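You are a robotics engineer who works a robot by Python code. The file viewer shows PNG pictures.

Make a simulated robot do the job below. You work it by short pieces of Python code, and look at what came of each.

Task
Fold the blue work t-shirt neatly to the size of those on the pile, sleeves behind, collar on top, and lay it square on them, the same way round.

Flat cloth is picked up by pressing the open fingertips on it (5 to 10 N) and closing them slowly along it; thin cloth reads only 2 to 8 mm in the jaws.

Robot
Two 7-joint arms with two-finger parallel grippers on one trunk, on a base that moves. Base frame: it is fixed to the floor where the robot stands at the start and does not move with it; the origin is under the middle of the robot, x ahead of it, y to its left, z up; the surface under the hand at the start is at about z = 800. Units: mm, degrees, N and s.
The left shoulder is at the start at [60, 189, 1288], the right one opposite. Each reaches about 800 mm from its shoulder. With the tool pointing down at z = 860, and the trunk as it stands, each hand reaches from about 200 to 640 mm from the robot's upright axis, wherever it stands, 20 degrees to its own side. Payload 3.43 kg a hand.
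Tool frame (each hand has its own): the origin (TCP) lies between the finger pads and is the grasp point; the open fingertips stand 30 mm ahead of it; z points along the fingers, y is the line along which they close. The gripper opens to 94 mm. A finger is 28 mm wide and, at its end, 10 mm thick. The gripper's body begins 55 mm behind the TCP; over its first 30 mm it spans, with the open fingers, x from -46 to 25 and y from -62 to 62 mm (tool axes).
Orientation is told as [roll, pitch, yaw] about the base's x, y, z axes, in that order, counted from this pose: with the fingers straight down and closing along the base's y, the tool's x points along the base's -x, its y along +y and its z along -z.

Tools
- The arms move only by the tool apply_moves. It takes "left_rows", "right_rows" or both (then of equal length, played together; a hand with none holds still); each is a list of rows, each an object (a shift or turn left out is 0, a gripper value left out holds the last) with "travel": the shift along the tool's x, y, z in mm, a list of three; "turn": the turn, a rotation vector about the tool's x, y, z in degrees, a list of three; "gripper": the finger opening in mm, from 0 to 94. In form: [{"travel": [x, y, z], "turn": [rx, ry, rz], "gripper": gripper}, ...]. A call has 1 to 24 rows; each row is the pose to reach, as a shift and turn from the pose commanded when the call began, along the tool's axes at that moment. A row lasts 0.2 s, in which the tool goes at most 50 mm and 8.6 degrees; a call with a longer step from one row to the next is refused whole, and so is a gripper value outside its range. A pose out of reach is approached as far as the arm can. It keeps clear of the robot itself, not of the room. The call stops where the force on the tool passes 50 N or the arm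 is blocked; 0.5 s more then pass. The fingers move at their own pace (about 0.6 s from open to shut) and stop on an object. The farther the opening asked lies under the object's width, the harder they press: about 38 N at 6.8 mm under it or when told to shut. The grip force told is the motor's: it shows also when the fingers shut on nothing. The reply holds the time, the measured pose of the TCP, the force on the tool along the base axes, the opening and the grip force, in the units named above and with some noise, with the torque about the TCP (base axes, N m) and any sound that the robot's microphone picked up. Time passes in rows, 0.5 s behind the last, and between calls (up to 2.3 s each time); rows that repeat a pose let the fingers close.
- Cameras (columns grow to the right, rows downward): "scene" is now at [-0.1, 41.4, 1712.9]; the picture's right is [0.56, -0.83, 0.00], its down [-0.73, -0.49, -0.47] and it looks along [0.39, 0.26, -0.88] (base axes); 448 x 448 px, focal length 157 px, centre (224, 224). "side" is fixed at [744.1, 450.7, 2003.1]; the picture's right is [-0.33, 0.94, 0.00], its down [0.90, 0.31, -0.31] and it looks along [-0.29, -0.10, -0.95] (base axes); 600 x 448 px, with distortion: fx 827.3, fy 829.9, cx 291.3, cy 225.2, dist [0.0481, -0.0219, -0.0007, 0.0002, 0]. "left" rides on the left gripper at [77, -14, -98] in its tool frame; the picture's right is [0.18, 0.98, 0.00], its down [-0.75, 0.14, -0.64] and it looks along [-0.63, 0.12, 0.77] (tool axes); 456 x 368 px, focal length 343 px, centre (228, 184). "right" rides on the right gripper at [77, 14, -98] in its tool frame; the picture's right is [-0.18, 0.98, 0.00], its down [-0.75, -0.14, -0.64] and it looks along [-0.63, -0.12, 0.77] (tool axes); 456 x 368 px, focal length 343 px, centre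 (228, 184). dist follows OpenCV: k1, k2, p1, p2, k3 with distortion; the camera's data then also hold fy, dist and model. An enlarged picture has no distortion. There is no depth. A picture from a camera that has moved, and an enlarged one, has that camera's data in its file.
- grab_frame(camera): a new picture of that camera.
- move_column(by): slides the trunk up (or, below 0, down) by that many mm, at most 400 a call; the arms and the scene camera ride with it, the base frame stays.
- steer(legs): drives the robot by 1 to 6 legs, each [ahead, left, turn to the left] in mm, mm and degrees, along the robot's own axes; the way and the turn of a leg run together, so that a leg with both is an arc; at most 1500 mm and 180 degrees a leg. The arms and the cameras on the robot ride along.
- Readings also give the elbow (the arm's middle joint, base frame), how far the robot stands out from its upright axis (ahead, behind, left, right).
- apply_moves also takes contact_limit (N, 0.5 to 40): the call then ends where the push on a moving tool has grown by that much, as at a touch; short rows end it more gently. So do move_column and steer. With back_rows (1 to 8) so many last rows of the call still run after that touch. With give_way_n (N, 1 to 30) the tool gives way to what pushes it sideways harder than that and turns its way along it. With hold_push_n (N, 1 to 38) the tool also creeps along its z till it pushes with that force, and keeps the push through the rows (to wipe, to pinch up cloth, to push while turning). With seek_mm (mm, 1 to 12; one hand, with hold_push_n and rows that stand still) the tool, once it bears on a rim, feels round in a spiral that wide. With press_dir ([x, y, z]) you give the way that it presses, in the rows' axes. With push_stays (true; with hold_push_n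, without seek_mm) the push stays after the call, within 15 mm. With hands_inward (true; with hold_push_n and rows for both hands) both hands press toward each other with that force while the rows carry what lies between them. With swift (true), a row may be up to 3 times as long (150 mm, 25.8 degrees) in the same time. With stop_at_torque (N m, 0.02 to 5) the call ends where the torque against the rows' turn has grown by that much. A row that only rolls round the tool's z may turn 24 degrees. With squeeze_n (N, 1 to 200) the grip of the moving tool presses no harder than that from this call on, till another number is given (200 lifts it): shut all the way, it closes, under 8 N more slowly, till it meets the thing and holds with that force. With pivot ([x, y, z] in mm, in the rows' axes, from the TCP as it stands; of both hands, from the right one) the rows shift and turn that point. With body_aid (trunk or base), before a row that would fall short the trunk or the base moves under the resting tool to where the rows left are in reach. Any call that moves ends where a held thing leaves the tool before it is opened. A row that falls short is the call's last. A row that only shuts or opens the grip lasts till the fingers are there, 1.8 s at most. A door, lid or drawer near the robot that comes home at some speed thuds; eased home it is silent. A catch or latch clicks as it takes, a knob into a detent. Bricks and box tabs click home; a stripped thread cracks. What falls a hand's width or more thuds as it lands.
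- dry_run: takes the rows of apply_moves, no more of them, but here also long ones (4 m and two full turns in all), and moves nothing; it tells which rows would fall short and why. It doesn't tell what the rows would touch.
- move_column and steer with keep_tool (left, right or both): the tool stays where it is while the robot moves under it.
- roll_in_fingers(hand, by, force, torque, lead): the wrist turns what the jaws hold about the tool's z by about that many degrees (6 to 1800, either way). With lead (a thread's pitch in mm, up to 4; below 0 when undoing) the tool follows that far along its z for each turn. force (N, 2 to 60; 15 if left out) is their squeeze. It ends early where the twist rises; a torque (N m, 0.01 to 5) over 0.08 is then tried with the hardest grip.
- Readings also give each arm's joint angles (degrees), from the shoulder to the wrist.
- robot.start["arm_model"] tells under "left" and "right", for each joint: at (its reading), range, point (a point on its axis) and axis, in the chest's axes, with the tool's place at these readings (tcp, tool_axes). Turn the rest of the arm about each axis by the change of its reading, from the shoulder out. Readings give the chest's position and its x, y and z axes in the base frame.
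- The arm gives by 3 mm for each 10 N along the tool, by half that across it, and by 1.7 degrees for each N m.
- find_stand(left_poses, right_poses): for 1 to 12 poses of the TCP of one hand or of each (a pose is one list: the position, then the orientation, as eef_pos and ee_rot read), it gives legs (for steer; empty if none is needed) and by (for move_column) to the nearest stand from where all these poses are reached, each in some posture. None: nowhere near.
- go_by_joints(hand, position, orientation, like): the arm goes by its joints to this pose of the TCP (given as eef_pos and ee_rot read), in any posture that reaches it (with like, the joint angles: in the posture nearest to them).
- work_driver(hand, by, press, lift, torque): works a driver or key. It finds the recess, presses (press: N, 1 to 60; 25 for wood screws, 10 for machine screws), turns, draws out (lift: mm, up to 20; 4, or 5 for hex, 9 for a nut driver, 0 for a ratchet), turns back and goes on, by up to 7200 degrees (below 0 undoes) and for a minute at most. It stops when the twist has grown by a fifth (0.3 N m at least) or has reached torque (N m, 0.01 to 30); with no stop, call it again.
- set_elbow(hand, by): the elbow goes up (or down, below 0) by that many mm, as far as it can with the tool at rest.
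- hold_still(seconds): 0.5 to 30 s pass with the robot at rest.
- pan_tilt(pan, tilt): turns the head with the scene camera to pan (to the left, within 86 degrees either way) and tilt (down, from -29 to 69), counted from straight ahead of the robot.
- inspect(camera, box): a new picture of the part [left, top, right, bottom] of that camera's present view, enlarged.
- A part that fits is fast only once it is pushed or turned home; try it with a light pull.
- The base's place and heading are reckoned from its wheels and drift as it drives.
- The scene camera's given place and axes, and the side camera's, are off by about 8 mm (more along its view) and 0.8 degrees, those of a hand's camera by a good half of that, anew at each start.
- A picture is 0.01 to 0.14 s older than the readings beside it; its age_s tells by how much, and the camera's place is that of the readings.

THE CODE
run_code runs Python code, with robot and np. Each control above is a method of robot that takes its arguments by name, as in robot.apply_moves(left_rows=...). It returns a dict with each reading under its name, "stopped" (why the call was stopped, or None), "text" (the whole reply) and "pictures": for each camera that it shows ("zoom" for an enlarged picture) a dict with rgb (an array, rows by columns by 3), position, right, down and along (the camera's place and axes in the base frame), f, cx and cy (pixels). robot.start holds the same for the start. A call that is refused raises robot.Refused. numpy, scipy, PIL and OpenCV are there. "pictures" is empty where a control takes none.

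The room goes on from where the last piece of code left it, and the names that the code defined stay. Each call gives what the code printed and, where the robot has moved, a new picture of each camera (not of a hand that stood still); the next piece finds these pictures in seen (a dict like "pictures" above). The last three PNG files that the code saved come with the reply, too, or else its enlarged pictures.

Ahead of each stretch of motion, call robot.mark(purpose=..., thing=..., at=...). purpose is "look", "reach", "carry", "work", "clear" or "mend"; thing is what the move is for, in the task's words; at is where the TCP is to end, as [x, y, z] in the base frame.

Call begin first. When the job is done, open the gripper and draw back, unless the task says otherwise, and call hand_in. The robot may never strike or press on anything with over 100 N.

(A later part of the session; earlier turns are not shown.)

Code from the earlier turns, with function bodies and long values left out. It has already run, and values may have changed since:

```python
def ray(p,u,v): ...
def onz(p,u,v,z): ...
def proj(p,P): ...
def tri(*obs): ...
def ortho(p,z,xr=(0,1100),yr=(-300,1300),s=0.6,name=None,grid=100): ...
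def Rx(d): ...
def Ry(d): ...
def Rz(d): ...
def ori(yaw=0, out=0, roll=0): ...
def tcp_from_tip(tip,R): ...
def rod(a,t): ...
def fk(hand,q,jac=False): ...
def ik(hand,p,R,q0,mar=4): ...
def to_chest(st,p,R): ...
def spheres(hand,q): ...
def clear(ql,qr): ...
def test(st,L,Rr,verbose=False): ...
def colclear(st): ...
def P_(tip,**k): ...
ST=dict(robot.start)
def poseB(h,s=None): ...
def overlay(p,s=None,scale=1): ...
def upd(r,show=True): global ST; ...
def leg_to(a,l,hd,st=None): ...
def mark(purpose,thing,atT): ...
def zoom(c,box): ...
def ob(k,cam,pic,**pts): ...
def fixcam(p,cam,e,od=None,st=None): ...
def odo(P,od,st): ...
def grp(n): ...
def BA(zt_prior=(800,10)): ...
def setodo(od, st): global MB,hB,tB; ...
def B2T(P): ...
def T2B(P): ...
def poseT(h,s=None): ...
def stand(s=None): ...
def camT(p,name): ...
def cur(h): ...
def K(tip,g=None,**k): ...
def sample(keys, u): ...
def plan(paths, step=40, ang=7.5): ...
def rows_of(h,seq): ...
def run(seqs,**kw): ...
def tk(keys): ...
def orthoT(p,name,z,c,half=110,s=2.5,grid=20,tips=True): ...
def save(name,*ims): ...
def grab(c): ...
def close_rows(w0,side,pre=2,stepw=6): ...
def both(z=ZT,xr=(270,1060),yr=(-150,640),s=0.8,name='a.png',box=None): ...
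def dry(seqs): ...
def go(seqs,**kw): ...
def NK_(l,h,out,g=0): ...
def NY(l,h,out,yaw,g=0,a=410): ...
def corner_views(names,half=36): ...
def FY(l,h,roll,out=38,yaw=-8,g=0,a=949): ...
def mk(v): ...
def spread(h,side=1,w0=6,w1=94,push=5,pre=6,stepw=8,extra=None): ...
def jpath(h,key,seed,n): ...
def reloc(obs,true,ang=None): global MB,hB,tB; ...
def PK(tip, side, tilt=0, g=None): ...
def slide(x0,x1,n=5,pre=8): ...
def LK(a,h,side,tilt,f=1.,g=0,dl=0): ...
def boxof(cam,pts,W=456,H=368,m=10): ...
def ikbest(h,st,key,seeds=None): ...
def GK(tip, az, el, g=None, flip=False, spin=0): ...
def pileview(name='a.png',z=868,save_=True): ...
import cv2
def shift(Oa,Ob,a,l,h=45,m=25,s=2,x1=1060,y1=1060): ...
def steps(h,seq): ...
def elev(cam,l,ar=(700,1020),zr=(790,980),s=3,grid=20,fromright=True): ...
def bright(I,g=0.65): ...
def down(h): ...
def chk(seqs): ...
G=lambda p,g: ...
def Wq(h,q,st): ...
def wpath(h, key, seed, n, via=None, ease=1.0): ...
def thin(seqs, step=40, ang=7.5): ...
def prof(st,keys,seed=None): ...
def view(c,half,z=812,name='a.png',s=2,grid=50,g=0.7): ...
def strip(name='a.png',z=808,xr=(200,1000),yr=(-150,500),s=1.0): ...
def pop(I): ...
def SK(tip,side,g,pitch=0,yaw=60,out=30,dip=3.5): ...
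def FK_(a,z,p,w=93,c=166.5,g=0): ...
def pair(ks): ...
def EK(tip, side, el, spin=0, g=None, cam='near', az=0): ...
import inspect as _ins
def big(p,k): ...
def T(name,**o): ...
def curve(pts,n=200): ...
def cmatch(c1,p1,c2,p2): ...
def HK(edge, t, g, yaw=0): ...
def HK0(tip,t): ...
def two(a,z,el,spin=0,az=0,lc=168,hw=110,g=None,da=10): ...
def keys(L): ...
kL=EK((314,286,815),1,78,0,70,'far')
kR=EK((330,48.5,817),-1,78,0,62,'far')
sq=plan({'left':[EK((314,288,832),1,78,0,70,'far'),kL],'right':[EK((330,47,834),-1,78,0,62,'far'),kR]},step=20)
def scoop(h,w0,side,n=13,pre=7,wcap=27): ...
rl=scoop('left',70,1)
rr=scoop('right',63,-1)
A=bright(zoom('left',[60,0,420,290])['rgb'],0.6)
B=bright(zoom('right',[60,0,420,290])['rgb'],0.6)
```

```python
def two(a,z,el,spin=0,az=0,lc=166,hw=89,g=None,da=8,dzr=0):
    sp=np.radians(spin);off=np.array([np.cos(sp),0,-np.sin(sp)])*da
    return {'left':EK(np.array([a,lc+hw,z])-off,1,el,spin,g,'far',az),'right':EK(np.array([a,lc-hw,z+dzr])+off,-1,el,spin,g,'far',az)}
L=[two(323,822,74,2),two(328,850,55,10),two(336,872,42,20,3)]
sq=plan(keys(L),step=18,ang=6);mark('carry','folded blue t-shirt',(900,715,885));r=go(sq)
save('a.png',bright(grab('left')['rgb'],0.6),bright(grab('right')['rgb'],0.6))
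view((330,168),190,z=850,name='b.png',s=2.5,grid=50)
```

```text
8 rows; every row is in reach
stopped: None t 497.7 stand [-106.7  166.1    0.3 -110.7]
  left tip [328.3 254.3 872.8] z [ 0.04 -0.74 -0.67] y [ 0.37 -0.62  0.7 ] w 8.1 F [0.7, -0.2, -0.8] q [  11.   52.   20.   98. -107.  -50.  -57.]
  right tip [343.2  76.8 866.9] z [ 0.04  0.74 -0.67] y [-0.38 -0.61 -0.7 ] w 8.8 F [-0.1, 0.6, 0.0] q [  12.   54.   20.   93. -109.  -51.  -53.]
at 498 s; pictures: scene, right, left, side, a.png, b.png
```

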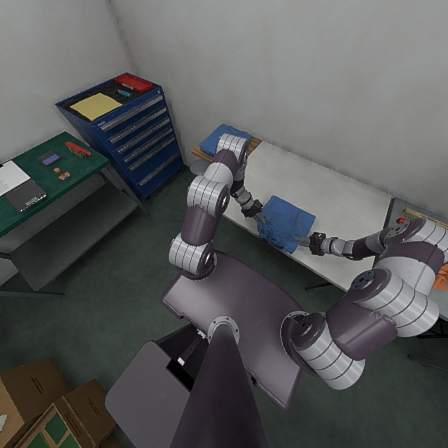

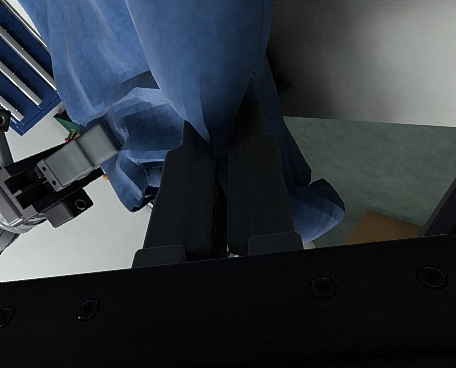

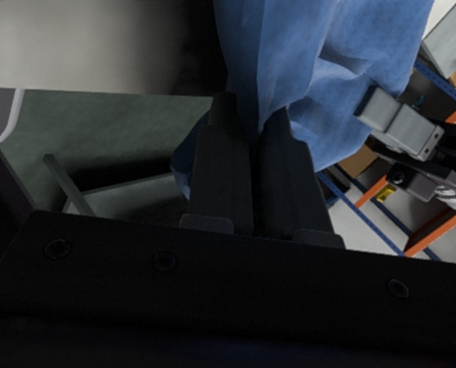

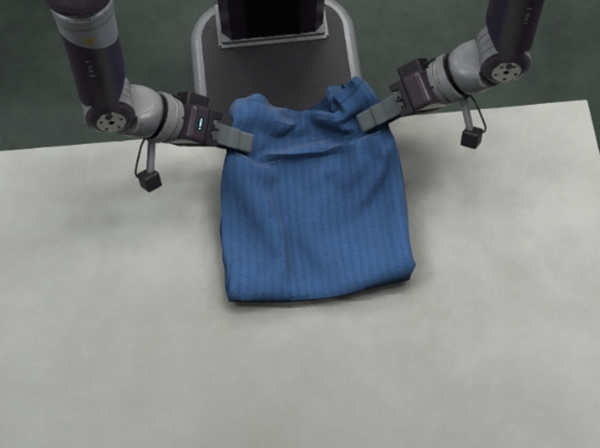

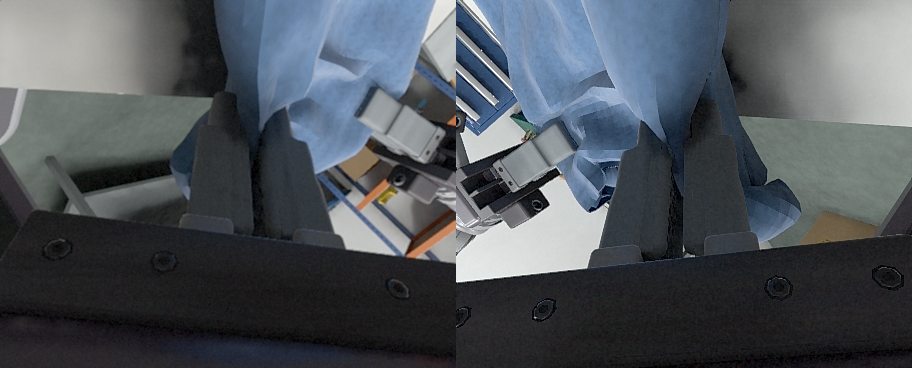

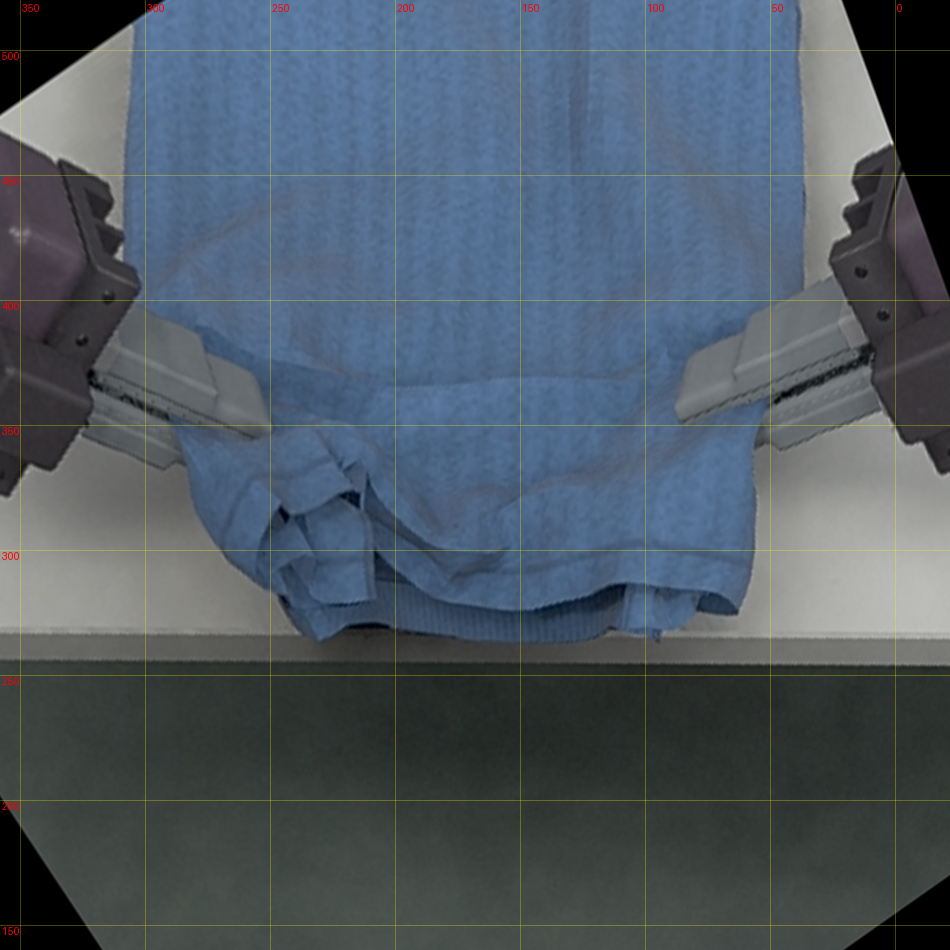

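```python
L=[two(356,915,28,45,5,hw=90),two(395,985,18,72,8,hw=90),two(440,1060,15,88,10,hw=90),two(455,1135,15,95,10,hw=90)]
sq=plan(keys(L),step=28,ang=6.5);print(chk(sq));r=go(sq)
sc=grab('scene');uv=proj(camT(sc,'scene'),[[455,166,1020]])[0];zs=zoom('scene',[uv[0]-55,uv[1]-55,uv[0]+55,uv[1]+55])
save('a.png',cv2.resize(bright(zs['rgb'],0.7),None,fx=1.7,fy=1.7,interpolation=cv2.INTER_CUBIC))
save('b.png',bright(grab('left')['rgb'],0.6),bright(grab('right')['rgb'],0.6),bright(zoom('side',[170,40,470,300])['rgb'],0.7))
```

```text
[163, 169, 176, 182, 188, 192, 196, 200, 204, 204, 203, 201, 200, 198, 198, 197, 197]
17 rows; every row is in reach
stopped: None t 504.9 stand [-106.7  166.1    0.3 -110.7]
  left tip [ 456.3  258.1 1142.3] z [ 0.17 -0.95 -0.25] y [ 0.98  0.19 -0.08] w 7.9 F [0.7, -1.0, -1.2] q [  15.   48.   -0.   86. -104.  -84.   51.]
  right tip [ 453.8   76.  1127.1] z [ 0.17  0.95 -0.26] y [-0.98  0.2   0.08] w 8.5 F [-0.2, 0.7, 0.1] q [  16.   48.    2.   87. -104.  -83.   48.]
at 506 s; pictures: scene, right, left, side, a.png, b.png
```

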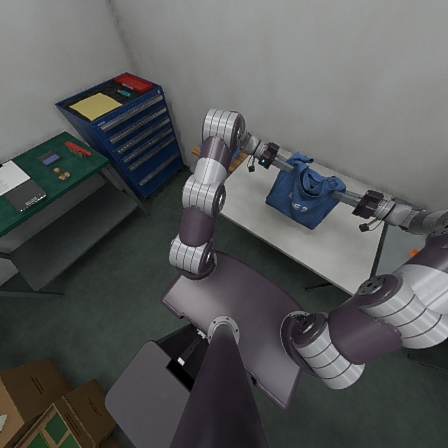

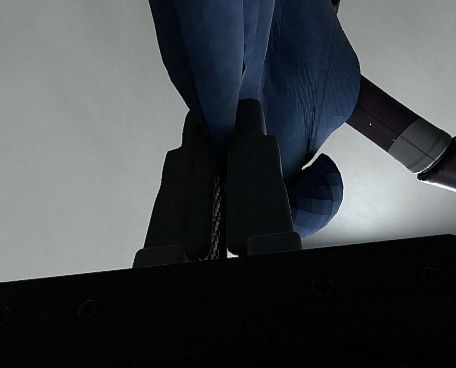

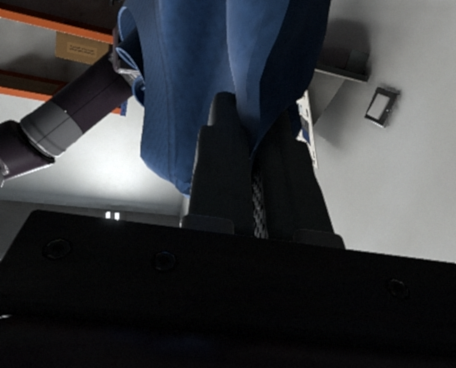

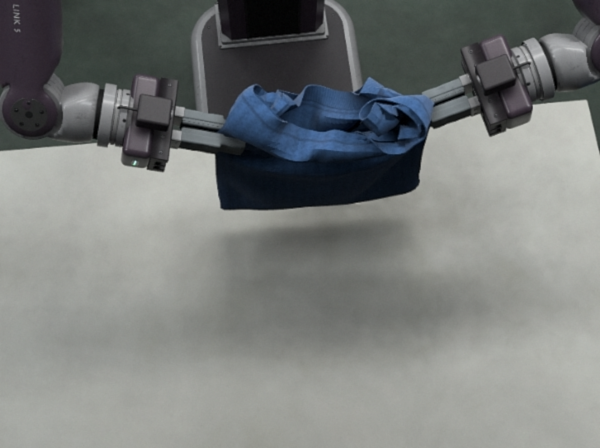

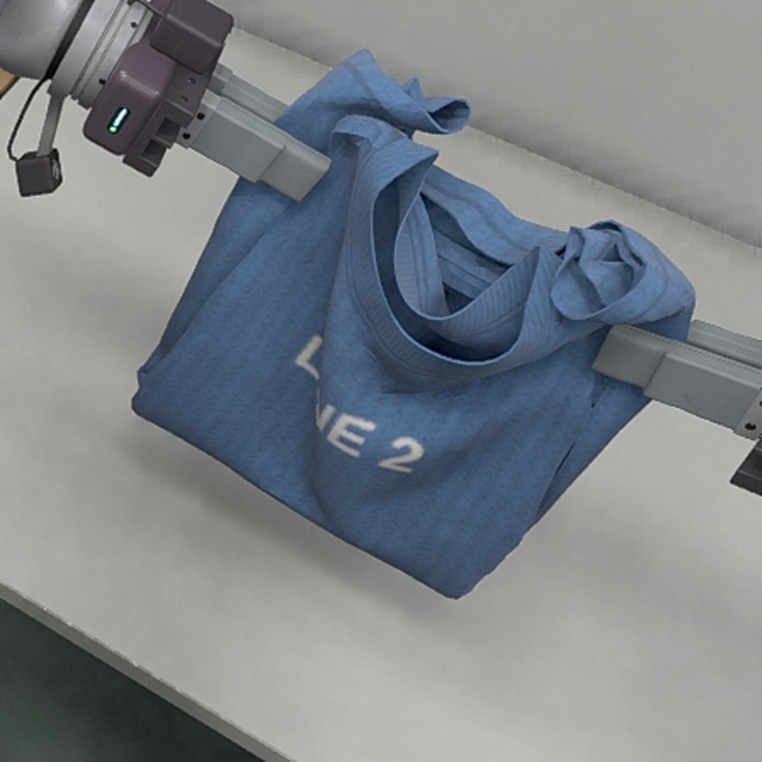

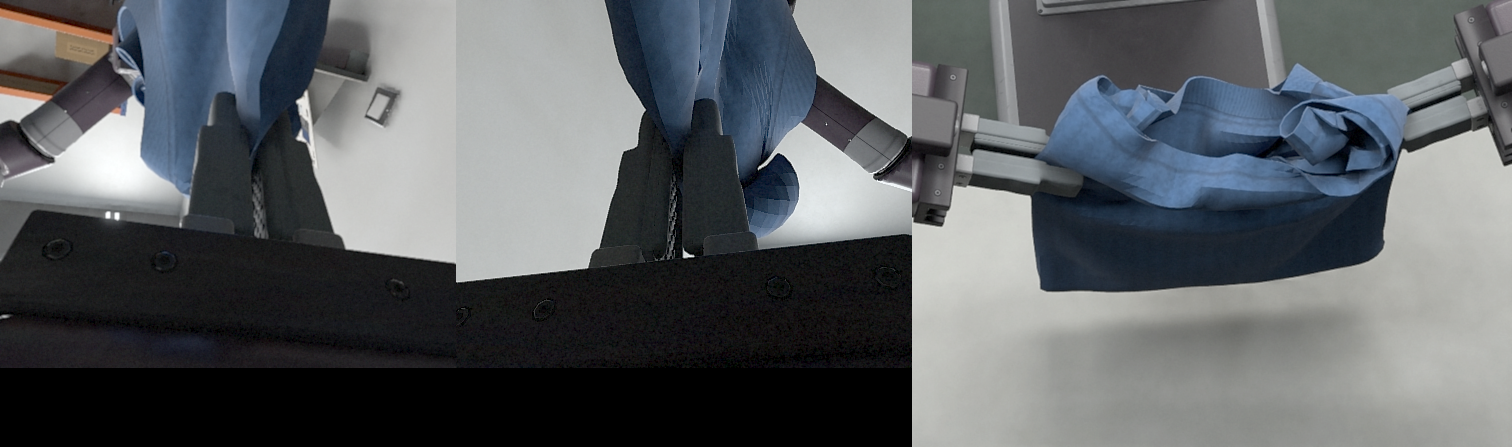

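```python
zd=zoom('side',[170,40,470,300]);S=camT(zs,'scene');D_=camT(zd,'side');print(zd['rgb'].shape)
T('bottom right',S=(457/1.7,598/1.7),D=(130,291));T('bottom left',S=(134/1.7,410/1.7),D=(472,250))
T('left peak',S=(437/1.7,150/1.7),D=(385,65));T('right peak',S=(545/1.7,248/1.7),D=(240,88))
for a0 in(300,320):
    st2=np.array([a0,826,0,-111.])
    L2=[two(650,1140,15,95,10,826),two(730,1080,15,110,12,826),two(810,1005,15,135,14,826),two(870,940,15,165,14,826),two(903,900,15,185,14,826),two(903,880,17,180,14,826),two(903,882,17,180,14,826,hw=160)]
    prof(st2,keys(L2));print()
print(ST['text'][-900:])
```

```text
(447, 600, 3)
bottom right [448.  33. 862.] [2.2, 2.2]
bottom left [447. 316. 881.] [8.0, 8.0]
left peak [ 437.  217. 1203.] [5.2, 5.2]
right peak [ 433.  136. 1179.] [4.6, 4.6]
l [ 651.  915. 1148.] [  26.   18.   12.  130. -110.  -82.   25.] e0 | r [ 649.  737. 1132.] [  26.   19.   15.  130. -109.  -80.   22.] e0 |  [195. 144.]
l [ 733.  915. 1088.] [  21.   35.   11.  115. -103.  -79.   39.] e0 | r [ 727.  737. 1072.] [  21.   36.   14.  115. -102.  -78.   36.] e0 |  [190. 207.]
l [ 816.  915. 1011.] [ 17.  56.   7.  95. -98. -77.  67.] e0 | r [804. 737. 999.] [ 17.  55.  10.  96. -98. -77.  64.] e0 |  [186. 244.]
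l [878. 915. 942.] [ 15.  76.   1.  74. -98. -77. 105.] e0 | r [862. 737. 938.] [ 15.  73.   3.  78. -97. -77. 102.] e0 |  [188. 216.]
l [911. 915. 899.] [ 14.  91.  -5.  56. -99. -78. 134.] e0 | r [895. 737. 901.] [ 14.  86.  -2.  63. -98. -77. 129.] e0 |  [192. 194.]
l [911. 915. 880.] [  14.   93.   -5.   54. -100.  -77.  129.] e0 | r [895. 737. 880.] [ 14.  89.  -2.  60. -99. -76. 124.] e0 |  [189. 190.]
l [911. 986. 882.] [  21.  100.   -9.   43. -107.  -83.  136.] e0 | r [895. 666. 882.] [  21.   94.   -5.   52. -106.  -81.  130.] e0 |  [248. 180.]

l [ 651.  915. 1148.] [  28.   15.   13.  134. -112.  -81.   22.] e0 | r [ 649.  737. 1132.] [  28.   16.   16.  133. -111.  -80.   19.] e0 |  [195. 126.]
l [ 733.  915. 1088.] [  22.   33.   13.  119. -104.  -78.   36.] e0 | r [ 727.  737. 1072.] [  22.   33.   15.  118. -103.  -78.   33.] e0 |  [190. 187.]
l [ 816.  915. 1011.] [ 18.  53.   9. 100. -98. -77.  64.] e0 | r [804. 737. 999.] [ 18.  53.  11. 100. -98. -76.  61.] e0 |  [186. 235.]
l [878. 915. 942.] [ 15.  73.   3.  79. -98. -77. 101.] e0 | r [862. 737. 938.] [ 15.  70.   5.  83. -97. -77.  98.] e0 |  [188. 220.]
l [911. 915. 899.] [ 14.  86.  -2.  64. -98. -78. 128.] e0 | r [895. 737. 901.] [ 14.  82.   0.  69. -98. -77. 124.] e0 |  [192. 200.]
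l [911. 915. 880.] [ 14.  88.  -2.  62. -99. -76. 123.] e0 | r [895. 737. 880.] [ 14.  85.   0.  67. -98. -75. 119.] e0 |  [189. 196.]
l [911. 986. 882.] [  22.   93.   -6.   54. -107.  -82.  129.] e0 | r [895. 666. 882.] [  22.   89.   -3.   60. -106.  -80.  124.] e0 |  [248. 188.]

7]
left_ft_force: [0.7, -1.0, -1.2]
left_moment: [0.03, -0.08, -0.04]
left_width: 7.9
left_grip_force: 36.3
left_joint angles: [15.1, 48.2, -0.4, 86.0, -104.2, -84.0, 51.1]
left_elbow: [9.0, 482.1, 1364.9]
right_eef_pos: [392.3, 247.2, 1134.8]
right_ee_rot: [16.8, -74.4, 87.7]
right_ft_force: [-0.2, 0.7, 0.1]
right_moment: [-0.08, -0.12, 0.03]
right_width: 8.5
right_grip_force: 36.0
right_joint angles: [15.7, 47.7, 1.9, 86.9, -104.0, -82.7, 48.3]
right_elbow: [233.0, 17.9, 1361.2]
left joints allow a turn about the tool's z of: [220.0, -120.0]
right joints allow a turn about the tool's z of: [120.0, -220.0]
trunk travel left (down, up): [-749.0, 241.0]
robot x, y, heading: [-160.5, 117.0, 25.6]
stands out: [600.0, 260.0, 360.0, 360.0]
chest position: [-156.8, 118.1, 1177.3]
chest axes: [[0.9015, 0.4327, -0.0025], [-0.4327, 0.9015, 0.0], [0.0022, 0.0011, 1.0]]
head pan, tilt: [34.0, 61.7]
at 508 s; pictures: 922_zoom.png
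```

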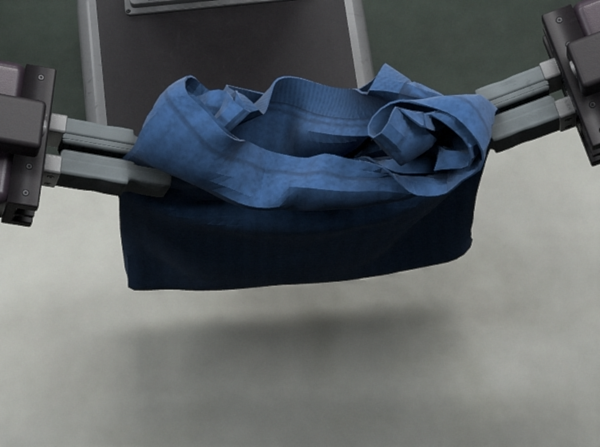

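```python
L=[two(435,1138,15,95,10,164,90),two(255,1145,15,95,10,152,90),two(235,1145,15,95,10,150,90)]
sq=plan(keys(L),step=30);print(chk(sq));mark('carry','folded blue t-shirt',(900,715,885));r=go(sq)
s0=stand();l1=leg_to(-35,840,0);l2=leg_to(310,840,0,st=np.array([-35,840,0,0]));print(l1,l2)
if not r['stopped']:
    r=upd(robot.steer(legs=[l1,l2]))
    zp=pileview()
```

```text
[197, 197, 197, 197, 197, 197, 197, 197, 197]
9 rows; every row is in reach
stopped: None t 510.4 stand [-106.7  166.1    0.3 -111. ]
  left tip [ 236.8  238.9 1153.9] z [ 0.17 -0.95 -0.26] y [ 0.98  0.2  -0.09] w 7.9 F [0.8, -0.7, -1.2] q [  24.   13.   13.  133. -108.  -80.   25.]
  right tip [ 235.2   59.8 1138. ] z [ 0.17  0.95 -0.26] y [-0.98  0.19  0.09] w 8.5 F [-0.2, 0.8, -0.1] q [  31.   17.   16.  129. -114.  -82.   22.]
[73.5, 673.7, -0.3] [345.0, 0.0, 0.0]
stopped: None t 516.6 stand [ 315.3  845.9   -0.3 -110.8]
  left tip [ 661.8  916.6 1153.8] z [ 0.16 -0.95 -0.26] y [ 0.98  0.19 -0.09] w 7.9 F [0.7, -0.6, -1.1] q [  24.   13.   13.  133. -108.  -80.   25.]
  right tip [ 658.5  738.3 1138.1] z [ 0.17  0.95 -0.26] y [-0.98  0.2   0.09] w 8.5 F [-0.2, 0.7, -0.1] q [  31.   17.   16.  130. -114.  -82.   22.]
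at 517 s; pictures: scene, right, left, side, a.png
```

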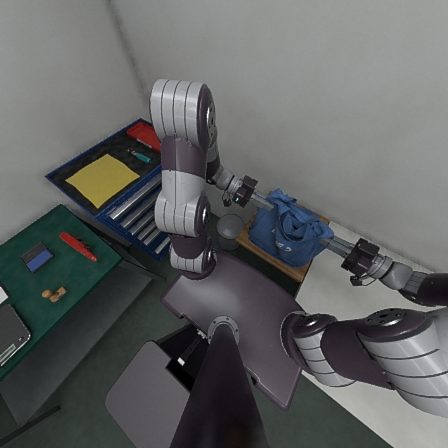

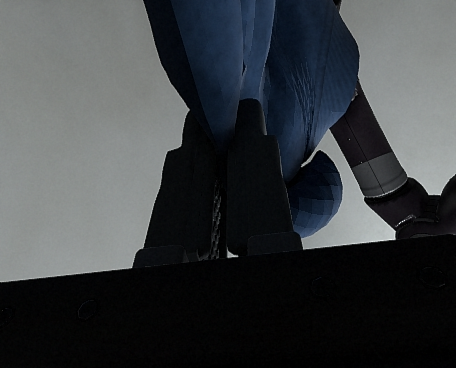

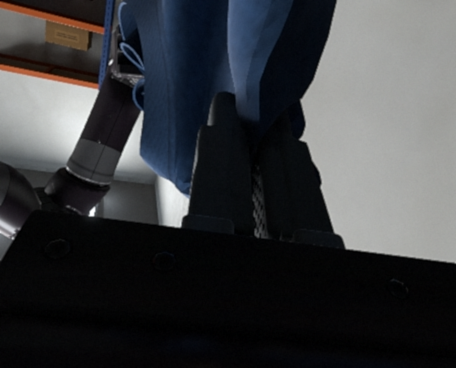

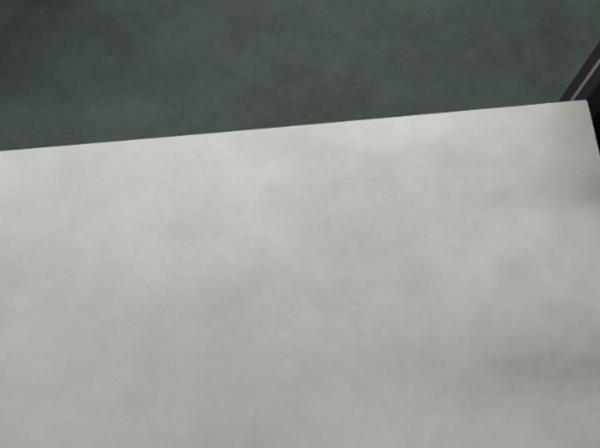

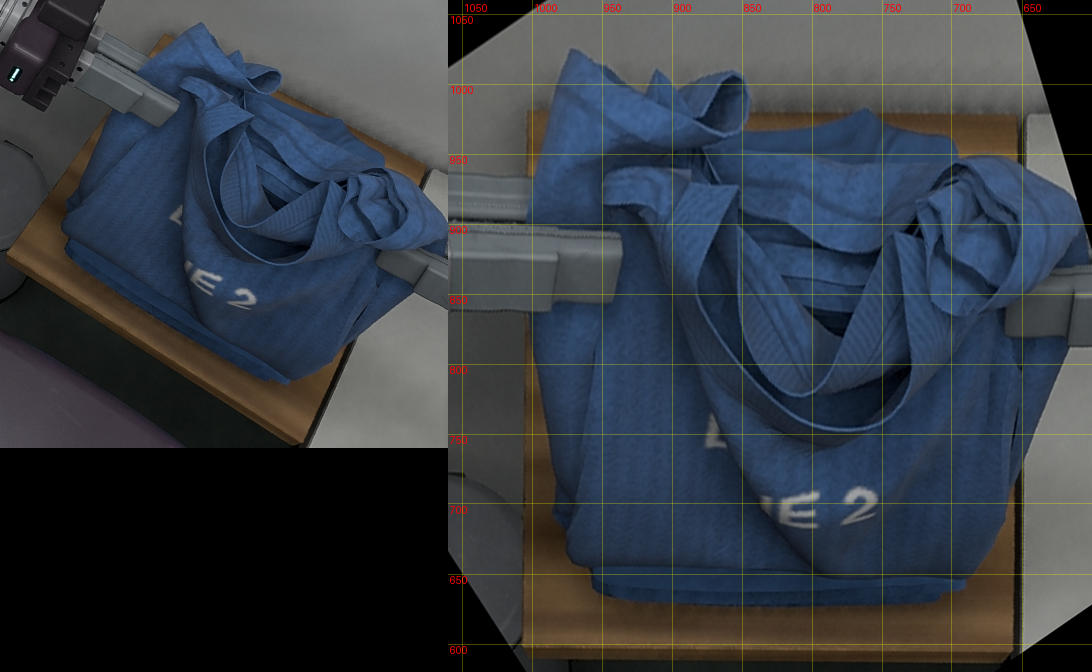

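```python
cp=camT(zp,'scene');print(cp['position'])
q=dict(cp);q['rgb']=bright(cp['rgb'],0.7)
A=np.array(ortho(q,802,xr=(580,1060),yr=(600,1060),s=1.8,grid=50));B=np.array(ortho(q,855,xr=(580,1060),yr=(600,1060),s=1.8,grid=50));save('a.png',A,B)
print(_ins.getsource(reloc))
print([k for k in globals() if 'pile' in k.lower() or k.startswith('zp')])
```

```text
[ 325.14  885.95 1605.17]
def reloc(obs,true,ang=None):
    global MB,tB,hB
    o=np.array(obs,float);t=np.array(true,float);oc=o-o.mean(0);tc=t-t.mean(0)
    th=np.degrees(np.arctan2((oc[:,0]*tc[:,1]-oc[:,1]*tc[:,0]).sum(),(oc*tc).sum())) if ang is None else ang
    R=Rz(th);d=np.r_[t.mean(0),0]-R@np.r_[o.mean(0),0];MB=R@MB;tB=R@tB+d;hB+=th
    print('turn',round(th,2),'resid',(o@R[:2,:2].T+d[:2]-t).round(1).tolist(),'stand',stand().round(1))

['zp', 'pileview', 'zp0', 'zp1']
at 517 s; pictures: a.png
```

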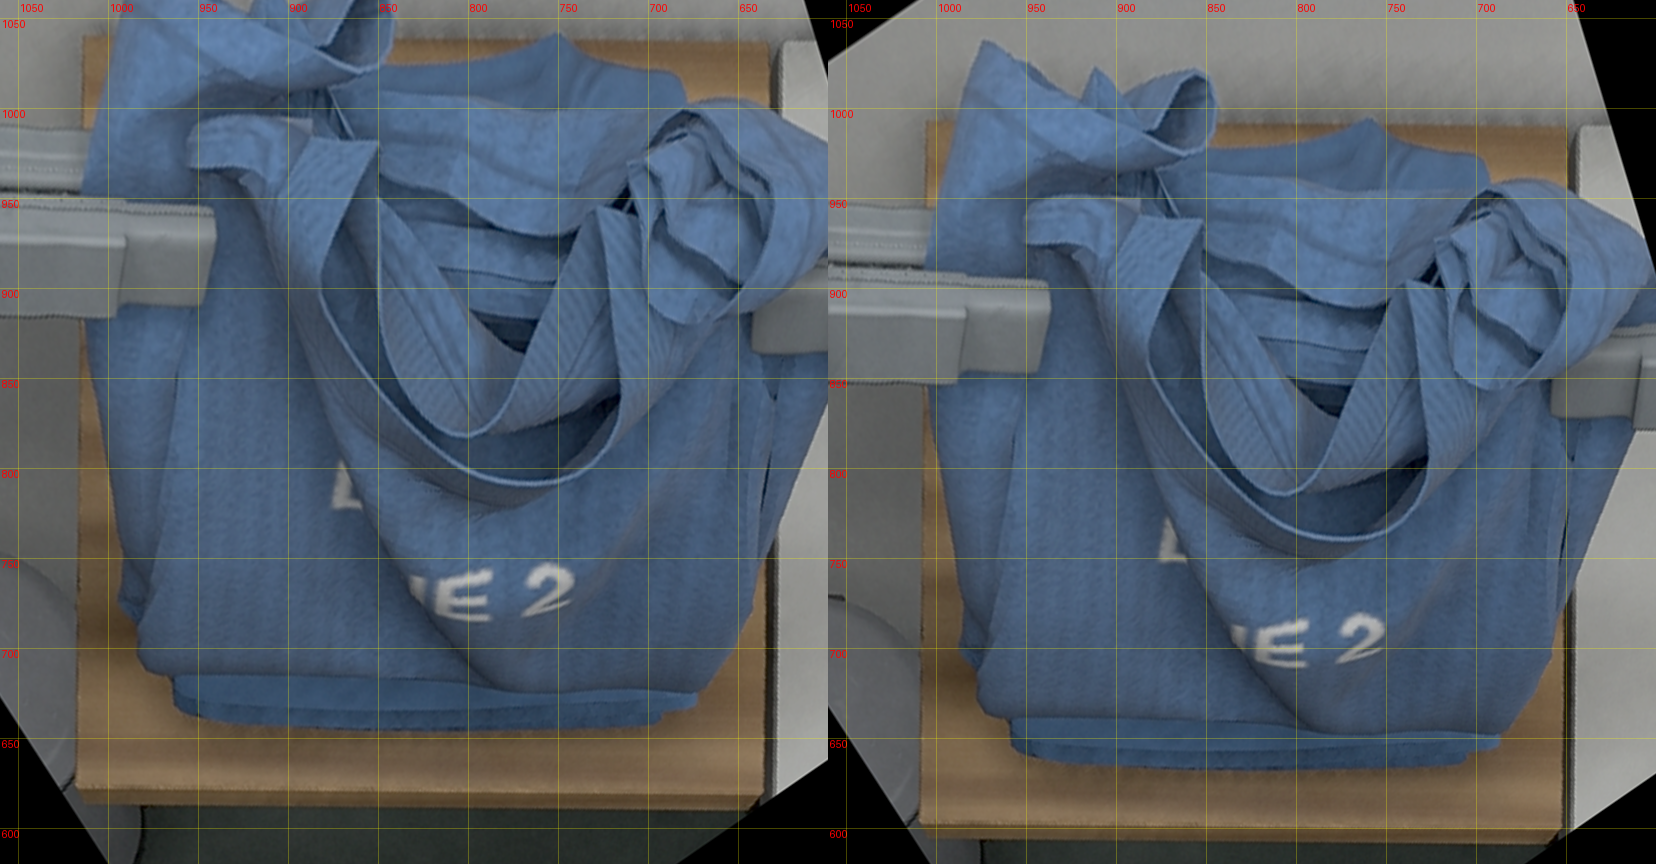

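```python
L=[two(660,1118,15,97,10,821,90),two(690,1092,15,105,11,821,90),two(750,1050,15,122,12,821.5,90),two(815,997,15,145,14,822,90),two(868,945,15,165,14,823,90),two(897,908,15,176,14,823,90)]
sq=plan(keys(L),step=24,ang=6);print(chk(sq));r=go(sq)
zp=pileview(z=880);save('b.png',bright(grab('left')['rgb'],0.6),bright(grab('right')['rgb'],0.6))
```

```text
[196, 196, 195, 194, 193, 192, 191, 190, 190, 189, 189, 188, 189, 189, 190, 190, 191, 191, 192]
19 rows; every row is in reach
stopped: None t 522.1 stand [ 315.3  845.9   -0.3 -110.5]
  left tip [904.8 913.4 908.7] z [ 0.23 -0.94 -0.26] y [ 0.01  0.27 -0.96] w 7.7 F [0.1, -1.0, -0.8] q [ 12.  80.   2.  70. -95. -76. 115.]
  right tip [888.5 732.5 907.4] z [ 0.23  0.94 -0.26] y [-0.01  0.27  0.96] w 8.3 F [-0.6, 1.1, 0.0] q [  18.   80.    3.   70. -101.  -79.  114.]
at 523 s; pictures: scene, right, left, side, a.png, b.png
```

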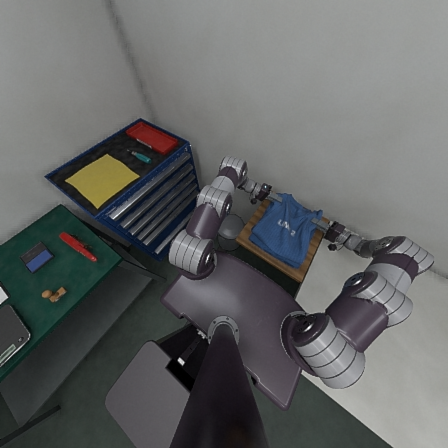

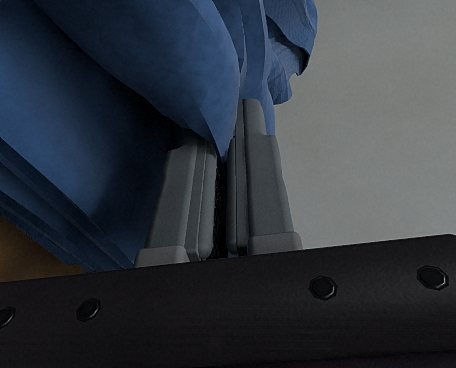

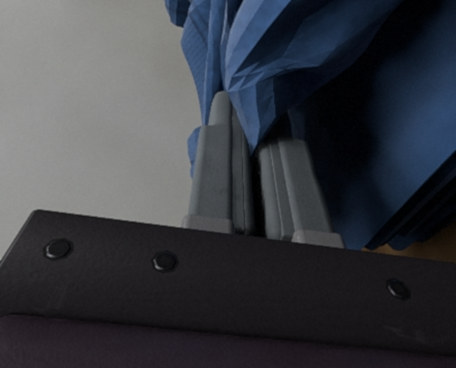

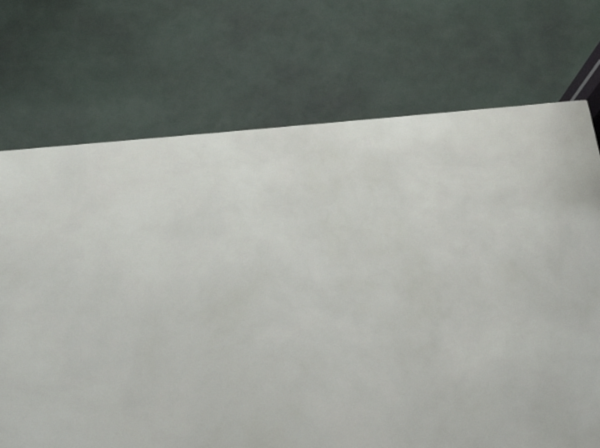

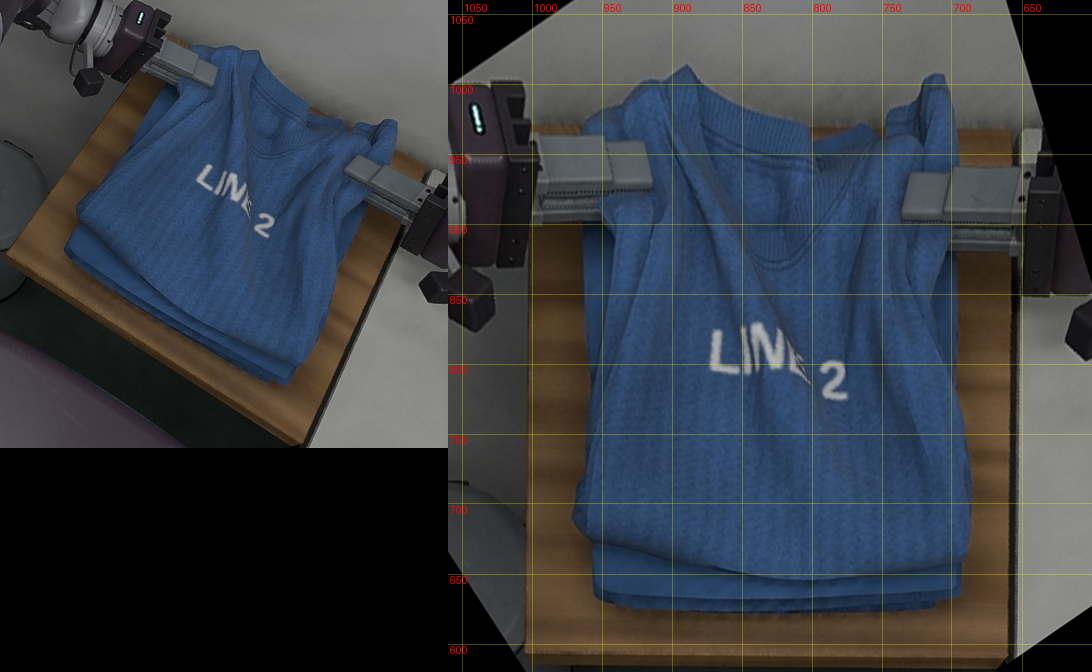

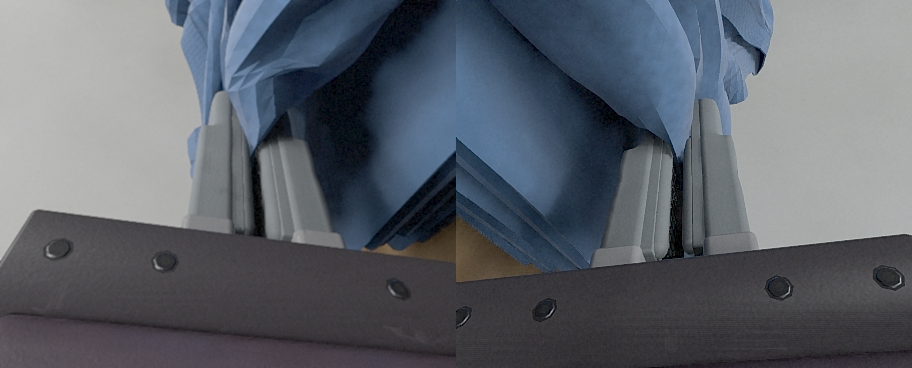

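```python
A=view((925,823),140,z=905,name='a.png',s=4,grid=50,g=0.6)
B=view((810,823),215,z=868,name='b.png',s=2.4,grid=50,g=0.6)
save('c.png',bright(zoom('left',[120,0,360,190])['rgb'],0.55),bright(zoom('right',[120,0,360,190])['rgb'],0.55))
```

```text
at 527 s; pictures: a.png, b.png, c.png
```

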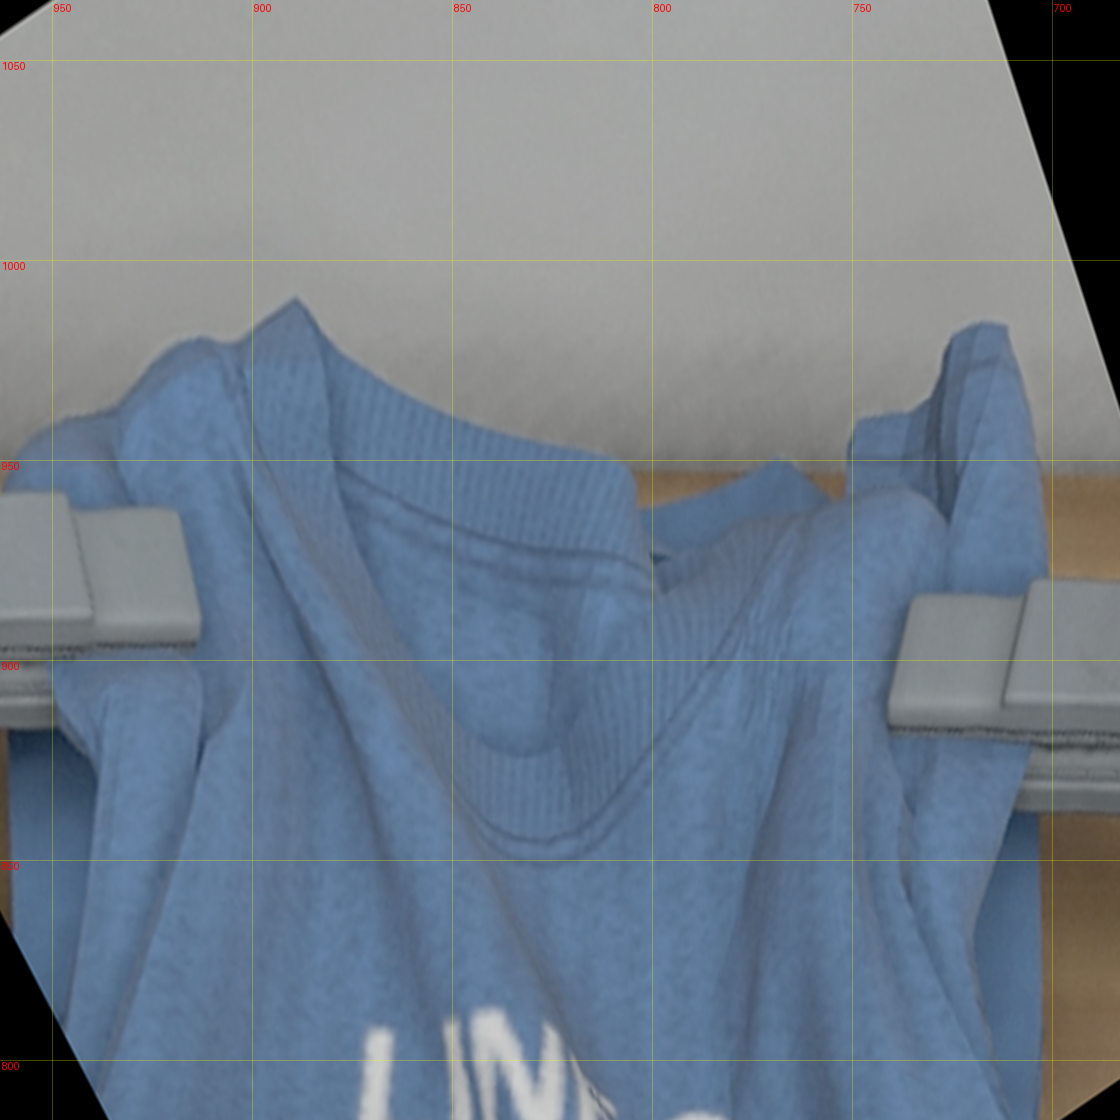

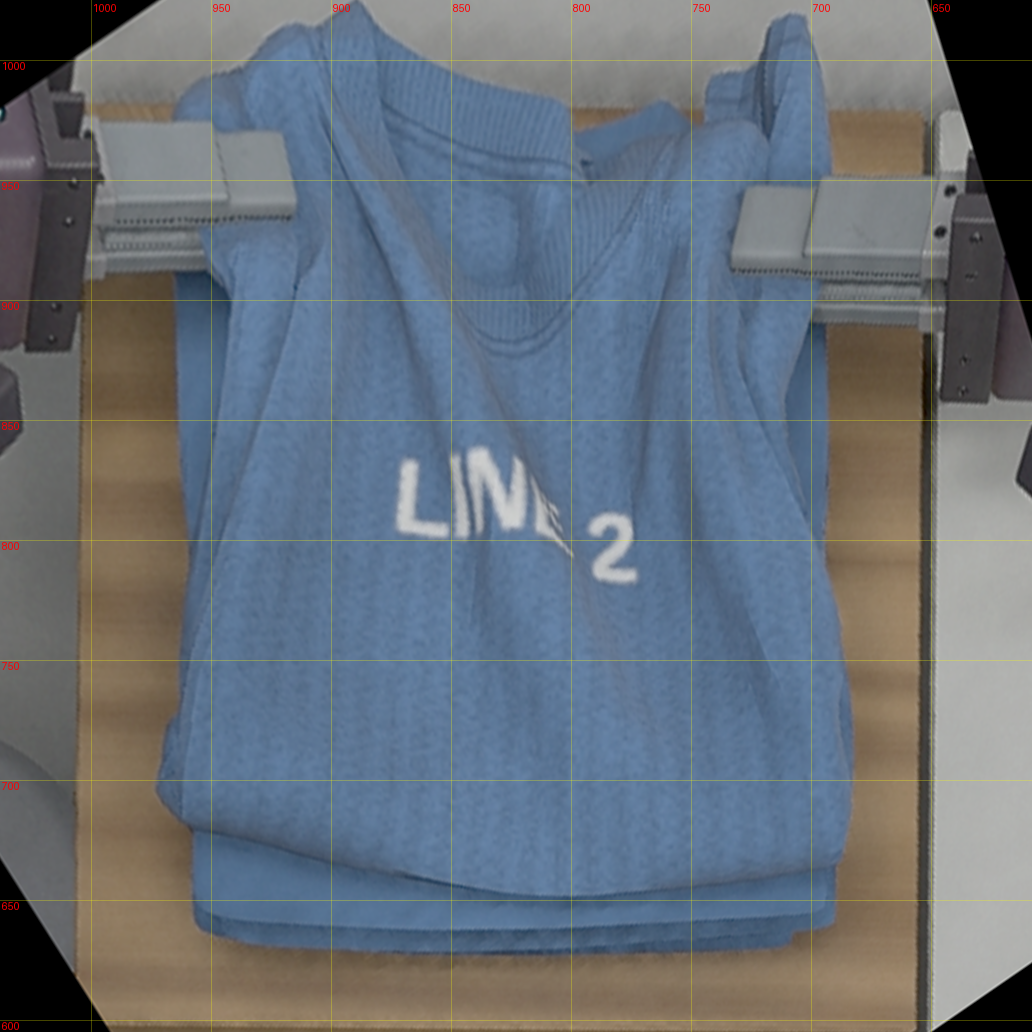

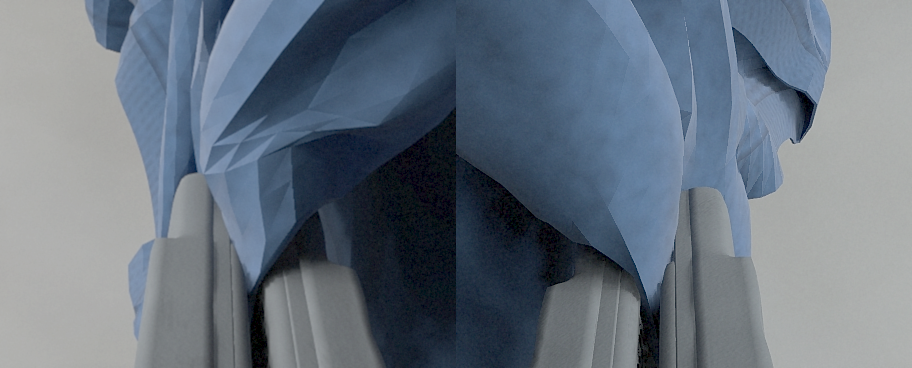

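```python
L=[two(868,948,15,165,14,823,90,da=6),two(812,1002,15,145,14,822,90,da=4),two(745,1056,15,122,12,821,90,da=2),two(685,1104,15,105,11,820,90,da=0),two(652,1130,15,98,10,819.5,90,da=-1),
   two(650,1124,15,98,10,819.5,90,da=-1),two(654,1110,15,99,10,819.5,90,da=-1),two(684,1084,15,107,11,819.5,90,da=-1),two(742,1040,15,124,12,820,90,da=-1),two(804,986,15,146,14,820.5,90,da=-1),two(856,936,15,166,14,821,90,da=-1),two(886,900,15,177,14,821,90,da=-1)]
sq=plan(keys(L),step=28,ang=7);print(min(chk(sq)));mark('mend','folded blue t-shirt',(886,705,900));r=go(sq)
B=view((810,823),215,z=868,name='b.png',s=2.4,grid=50,g=0.6)
save('c.png',bright(grab('left')['rgb'],0.55),bright(grab('right')['rgb'],0.55))
```

```text
188
30 rows; every row is in reach
stopped: None t 534.7 stand [ 315.3  845.9   -0.3 -110.7]
  left tip [885.3 911.  899.5] z [ 0.23 -0.94 -0.26] y [-0.01  0.26 -0.96] w 7.6 F [0.1, -0.8, -0.8] q [ 12.  78.   6.  72. -95. -76. 112.]
  right tip [886.5 731.7 899.5] z [ 0.23  0.94 -0.26] y [0.01 0.27 0.96] w 8.1 F [-0.4, 0.4, 0.1] q [  18.   80.    5.   68. -100.  -78.  115.]
at 536 s; pictures: scene, right, left, side, b.png, c.png
```

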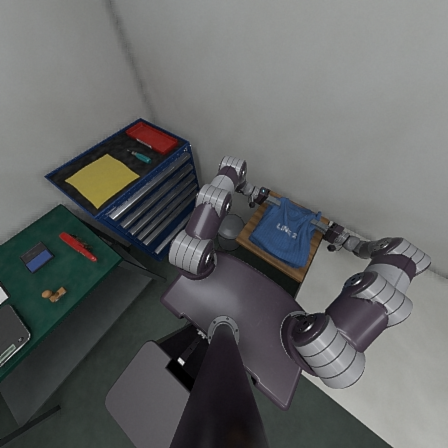

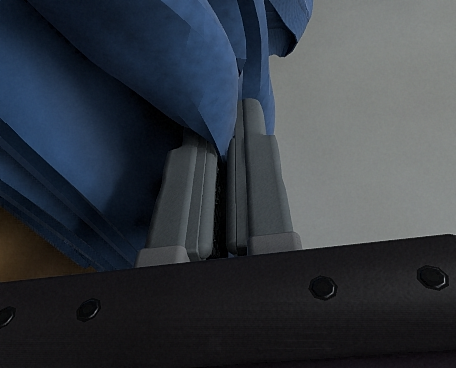

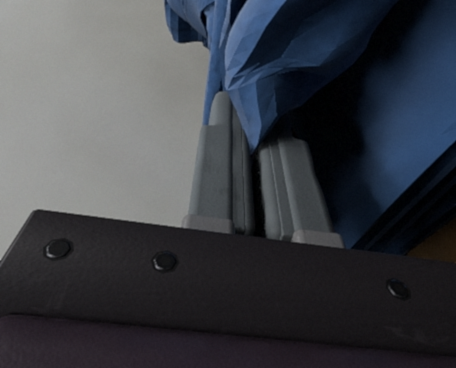

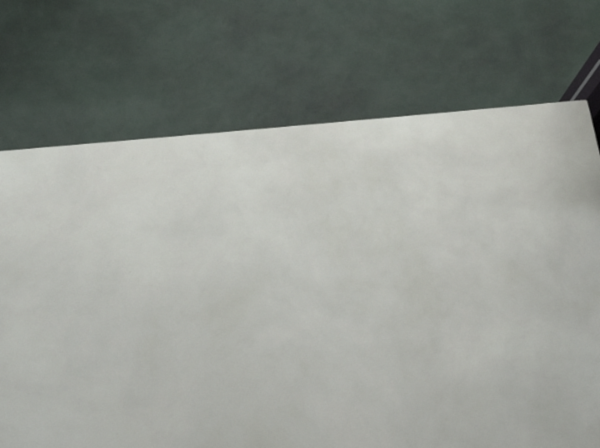

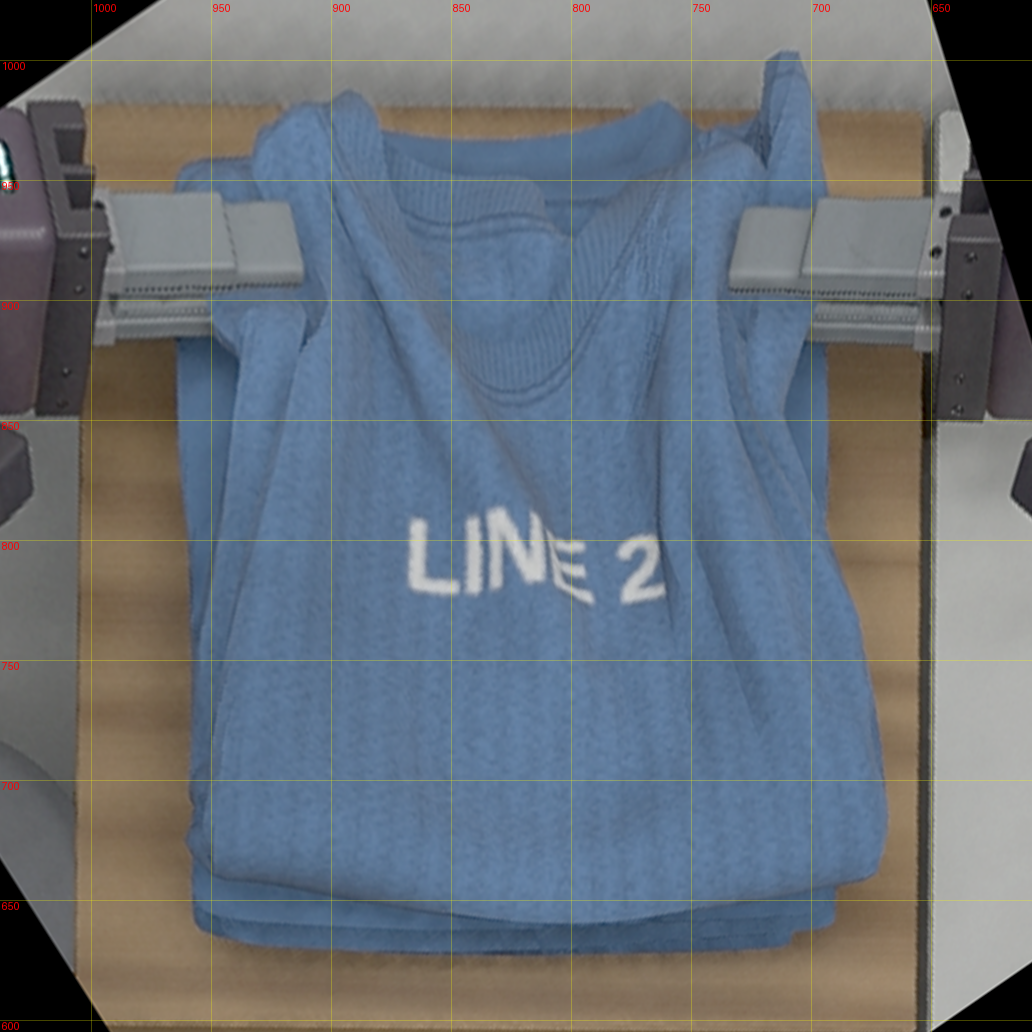

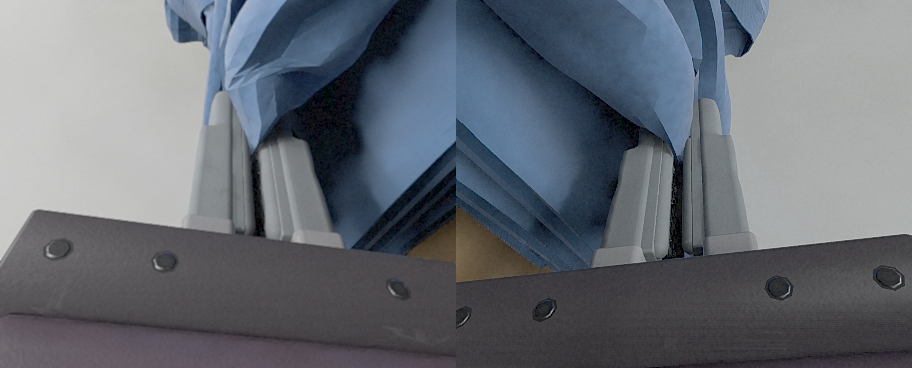

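```python
L=[two(886,901,15,176,14,821,90,g=0,da=-1)]*3+[two(886+0.3*i,901+0.3*i,15,176-0.3*i,14,821+0.2*i,90+2*i,g=0,da=-1) for i in range(1,7)]
sq=keys(L);mark('work','folded blue t-shirt',(888,690,905));r=run(sq,squeeze_n=2)
print(ST['left_grip_force'],ST['right_grip_force'])
B=view((810,823),215,z=868,name='b.png',s=2.4,grid=50,g=0.6)
save('c.png',bright(grab('left')['rgb'],0.55),bright(grab('right')['rgb'],0.55))
```

```text
stopped: None t 538.0 stand [ 315.3  845.9   -0.3 -110.6]
  left tip [887.  924.1 903.3] z [ 0.23 -0.94 -0.26] y [ 0.04  0.28 -0.96] w 9.2 F [1.0, -1.7, -0.7] q [ 14.  78.   6.  72. -96. -76. 110.]
  right tip [888.7 720.9 903.2] z [ 0.23  0.94 -0.26] y [-0.03  0.27  0.96] w 10.1 F [-0.7, 1.4, 0.4] q [  19.   80.    4.   66. -102.  -80.  114.]
4.6 5.3
at 539 s; pictures: scene, right, left, side, b.png, c.png
```

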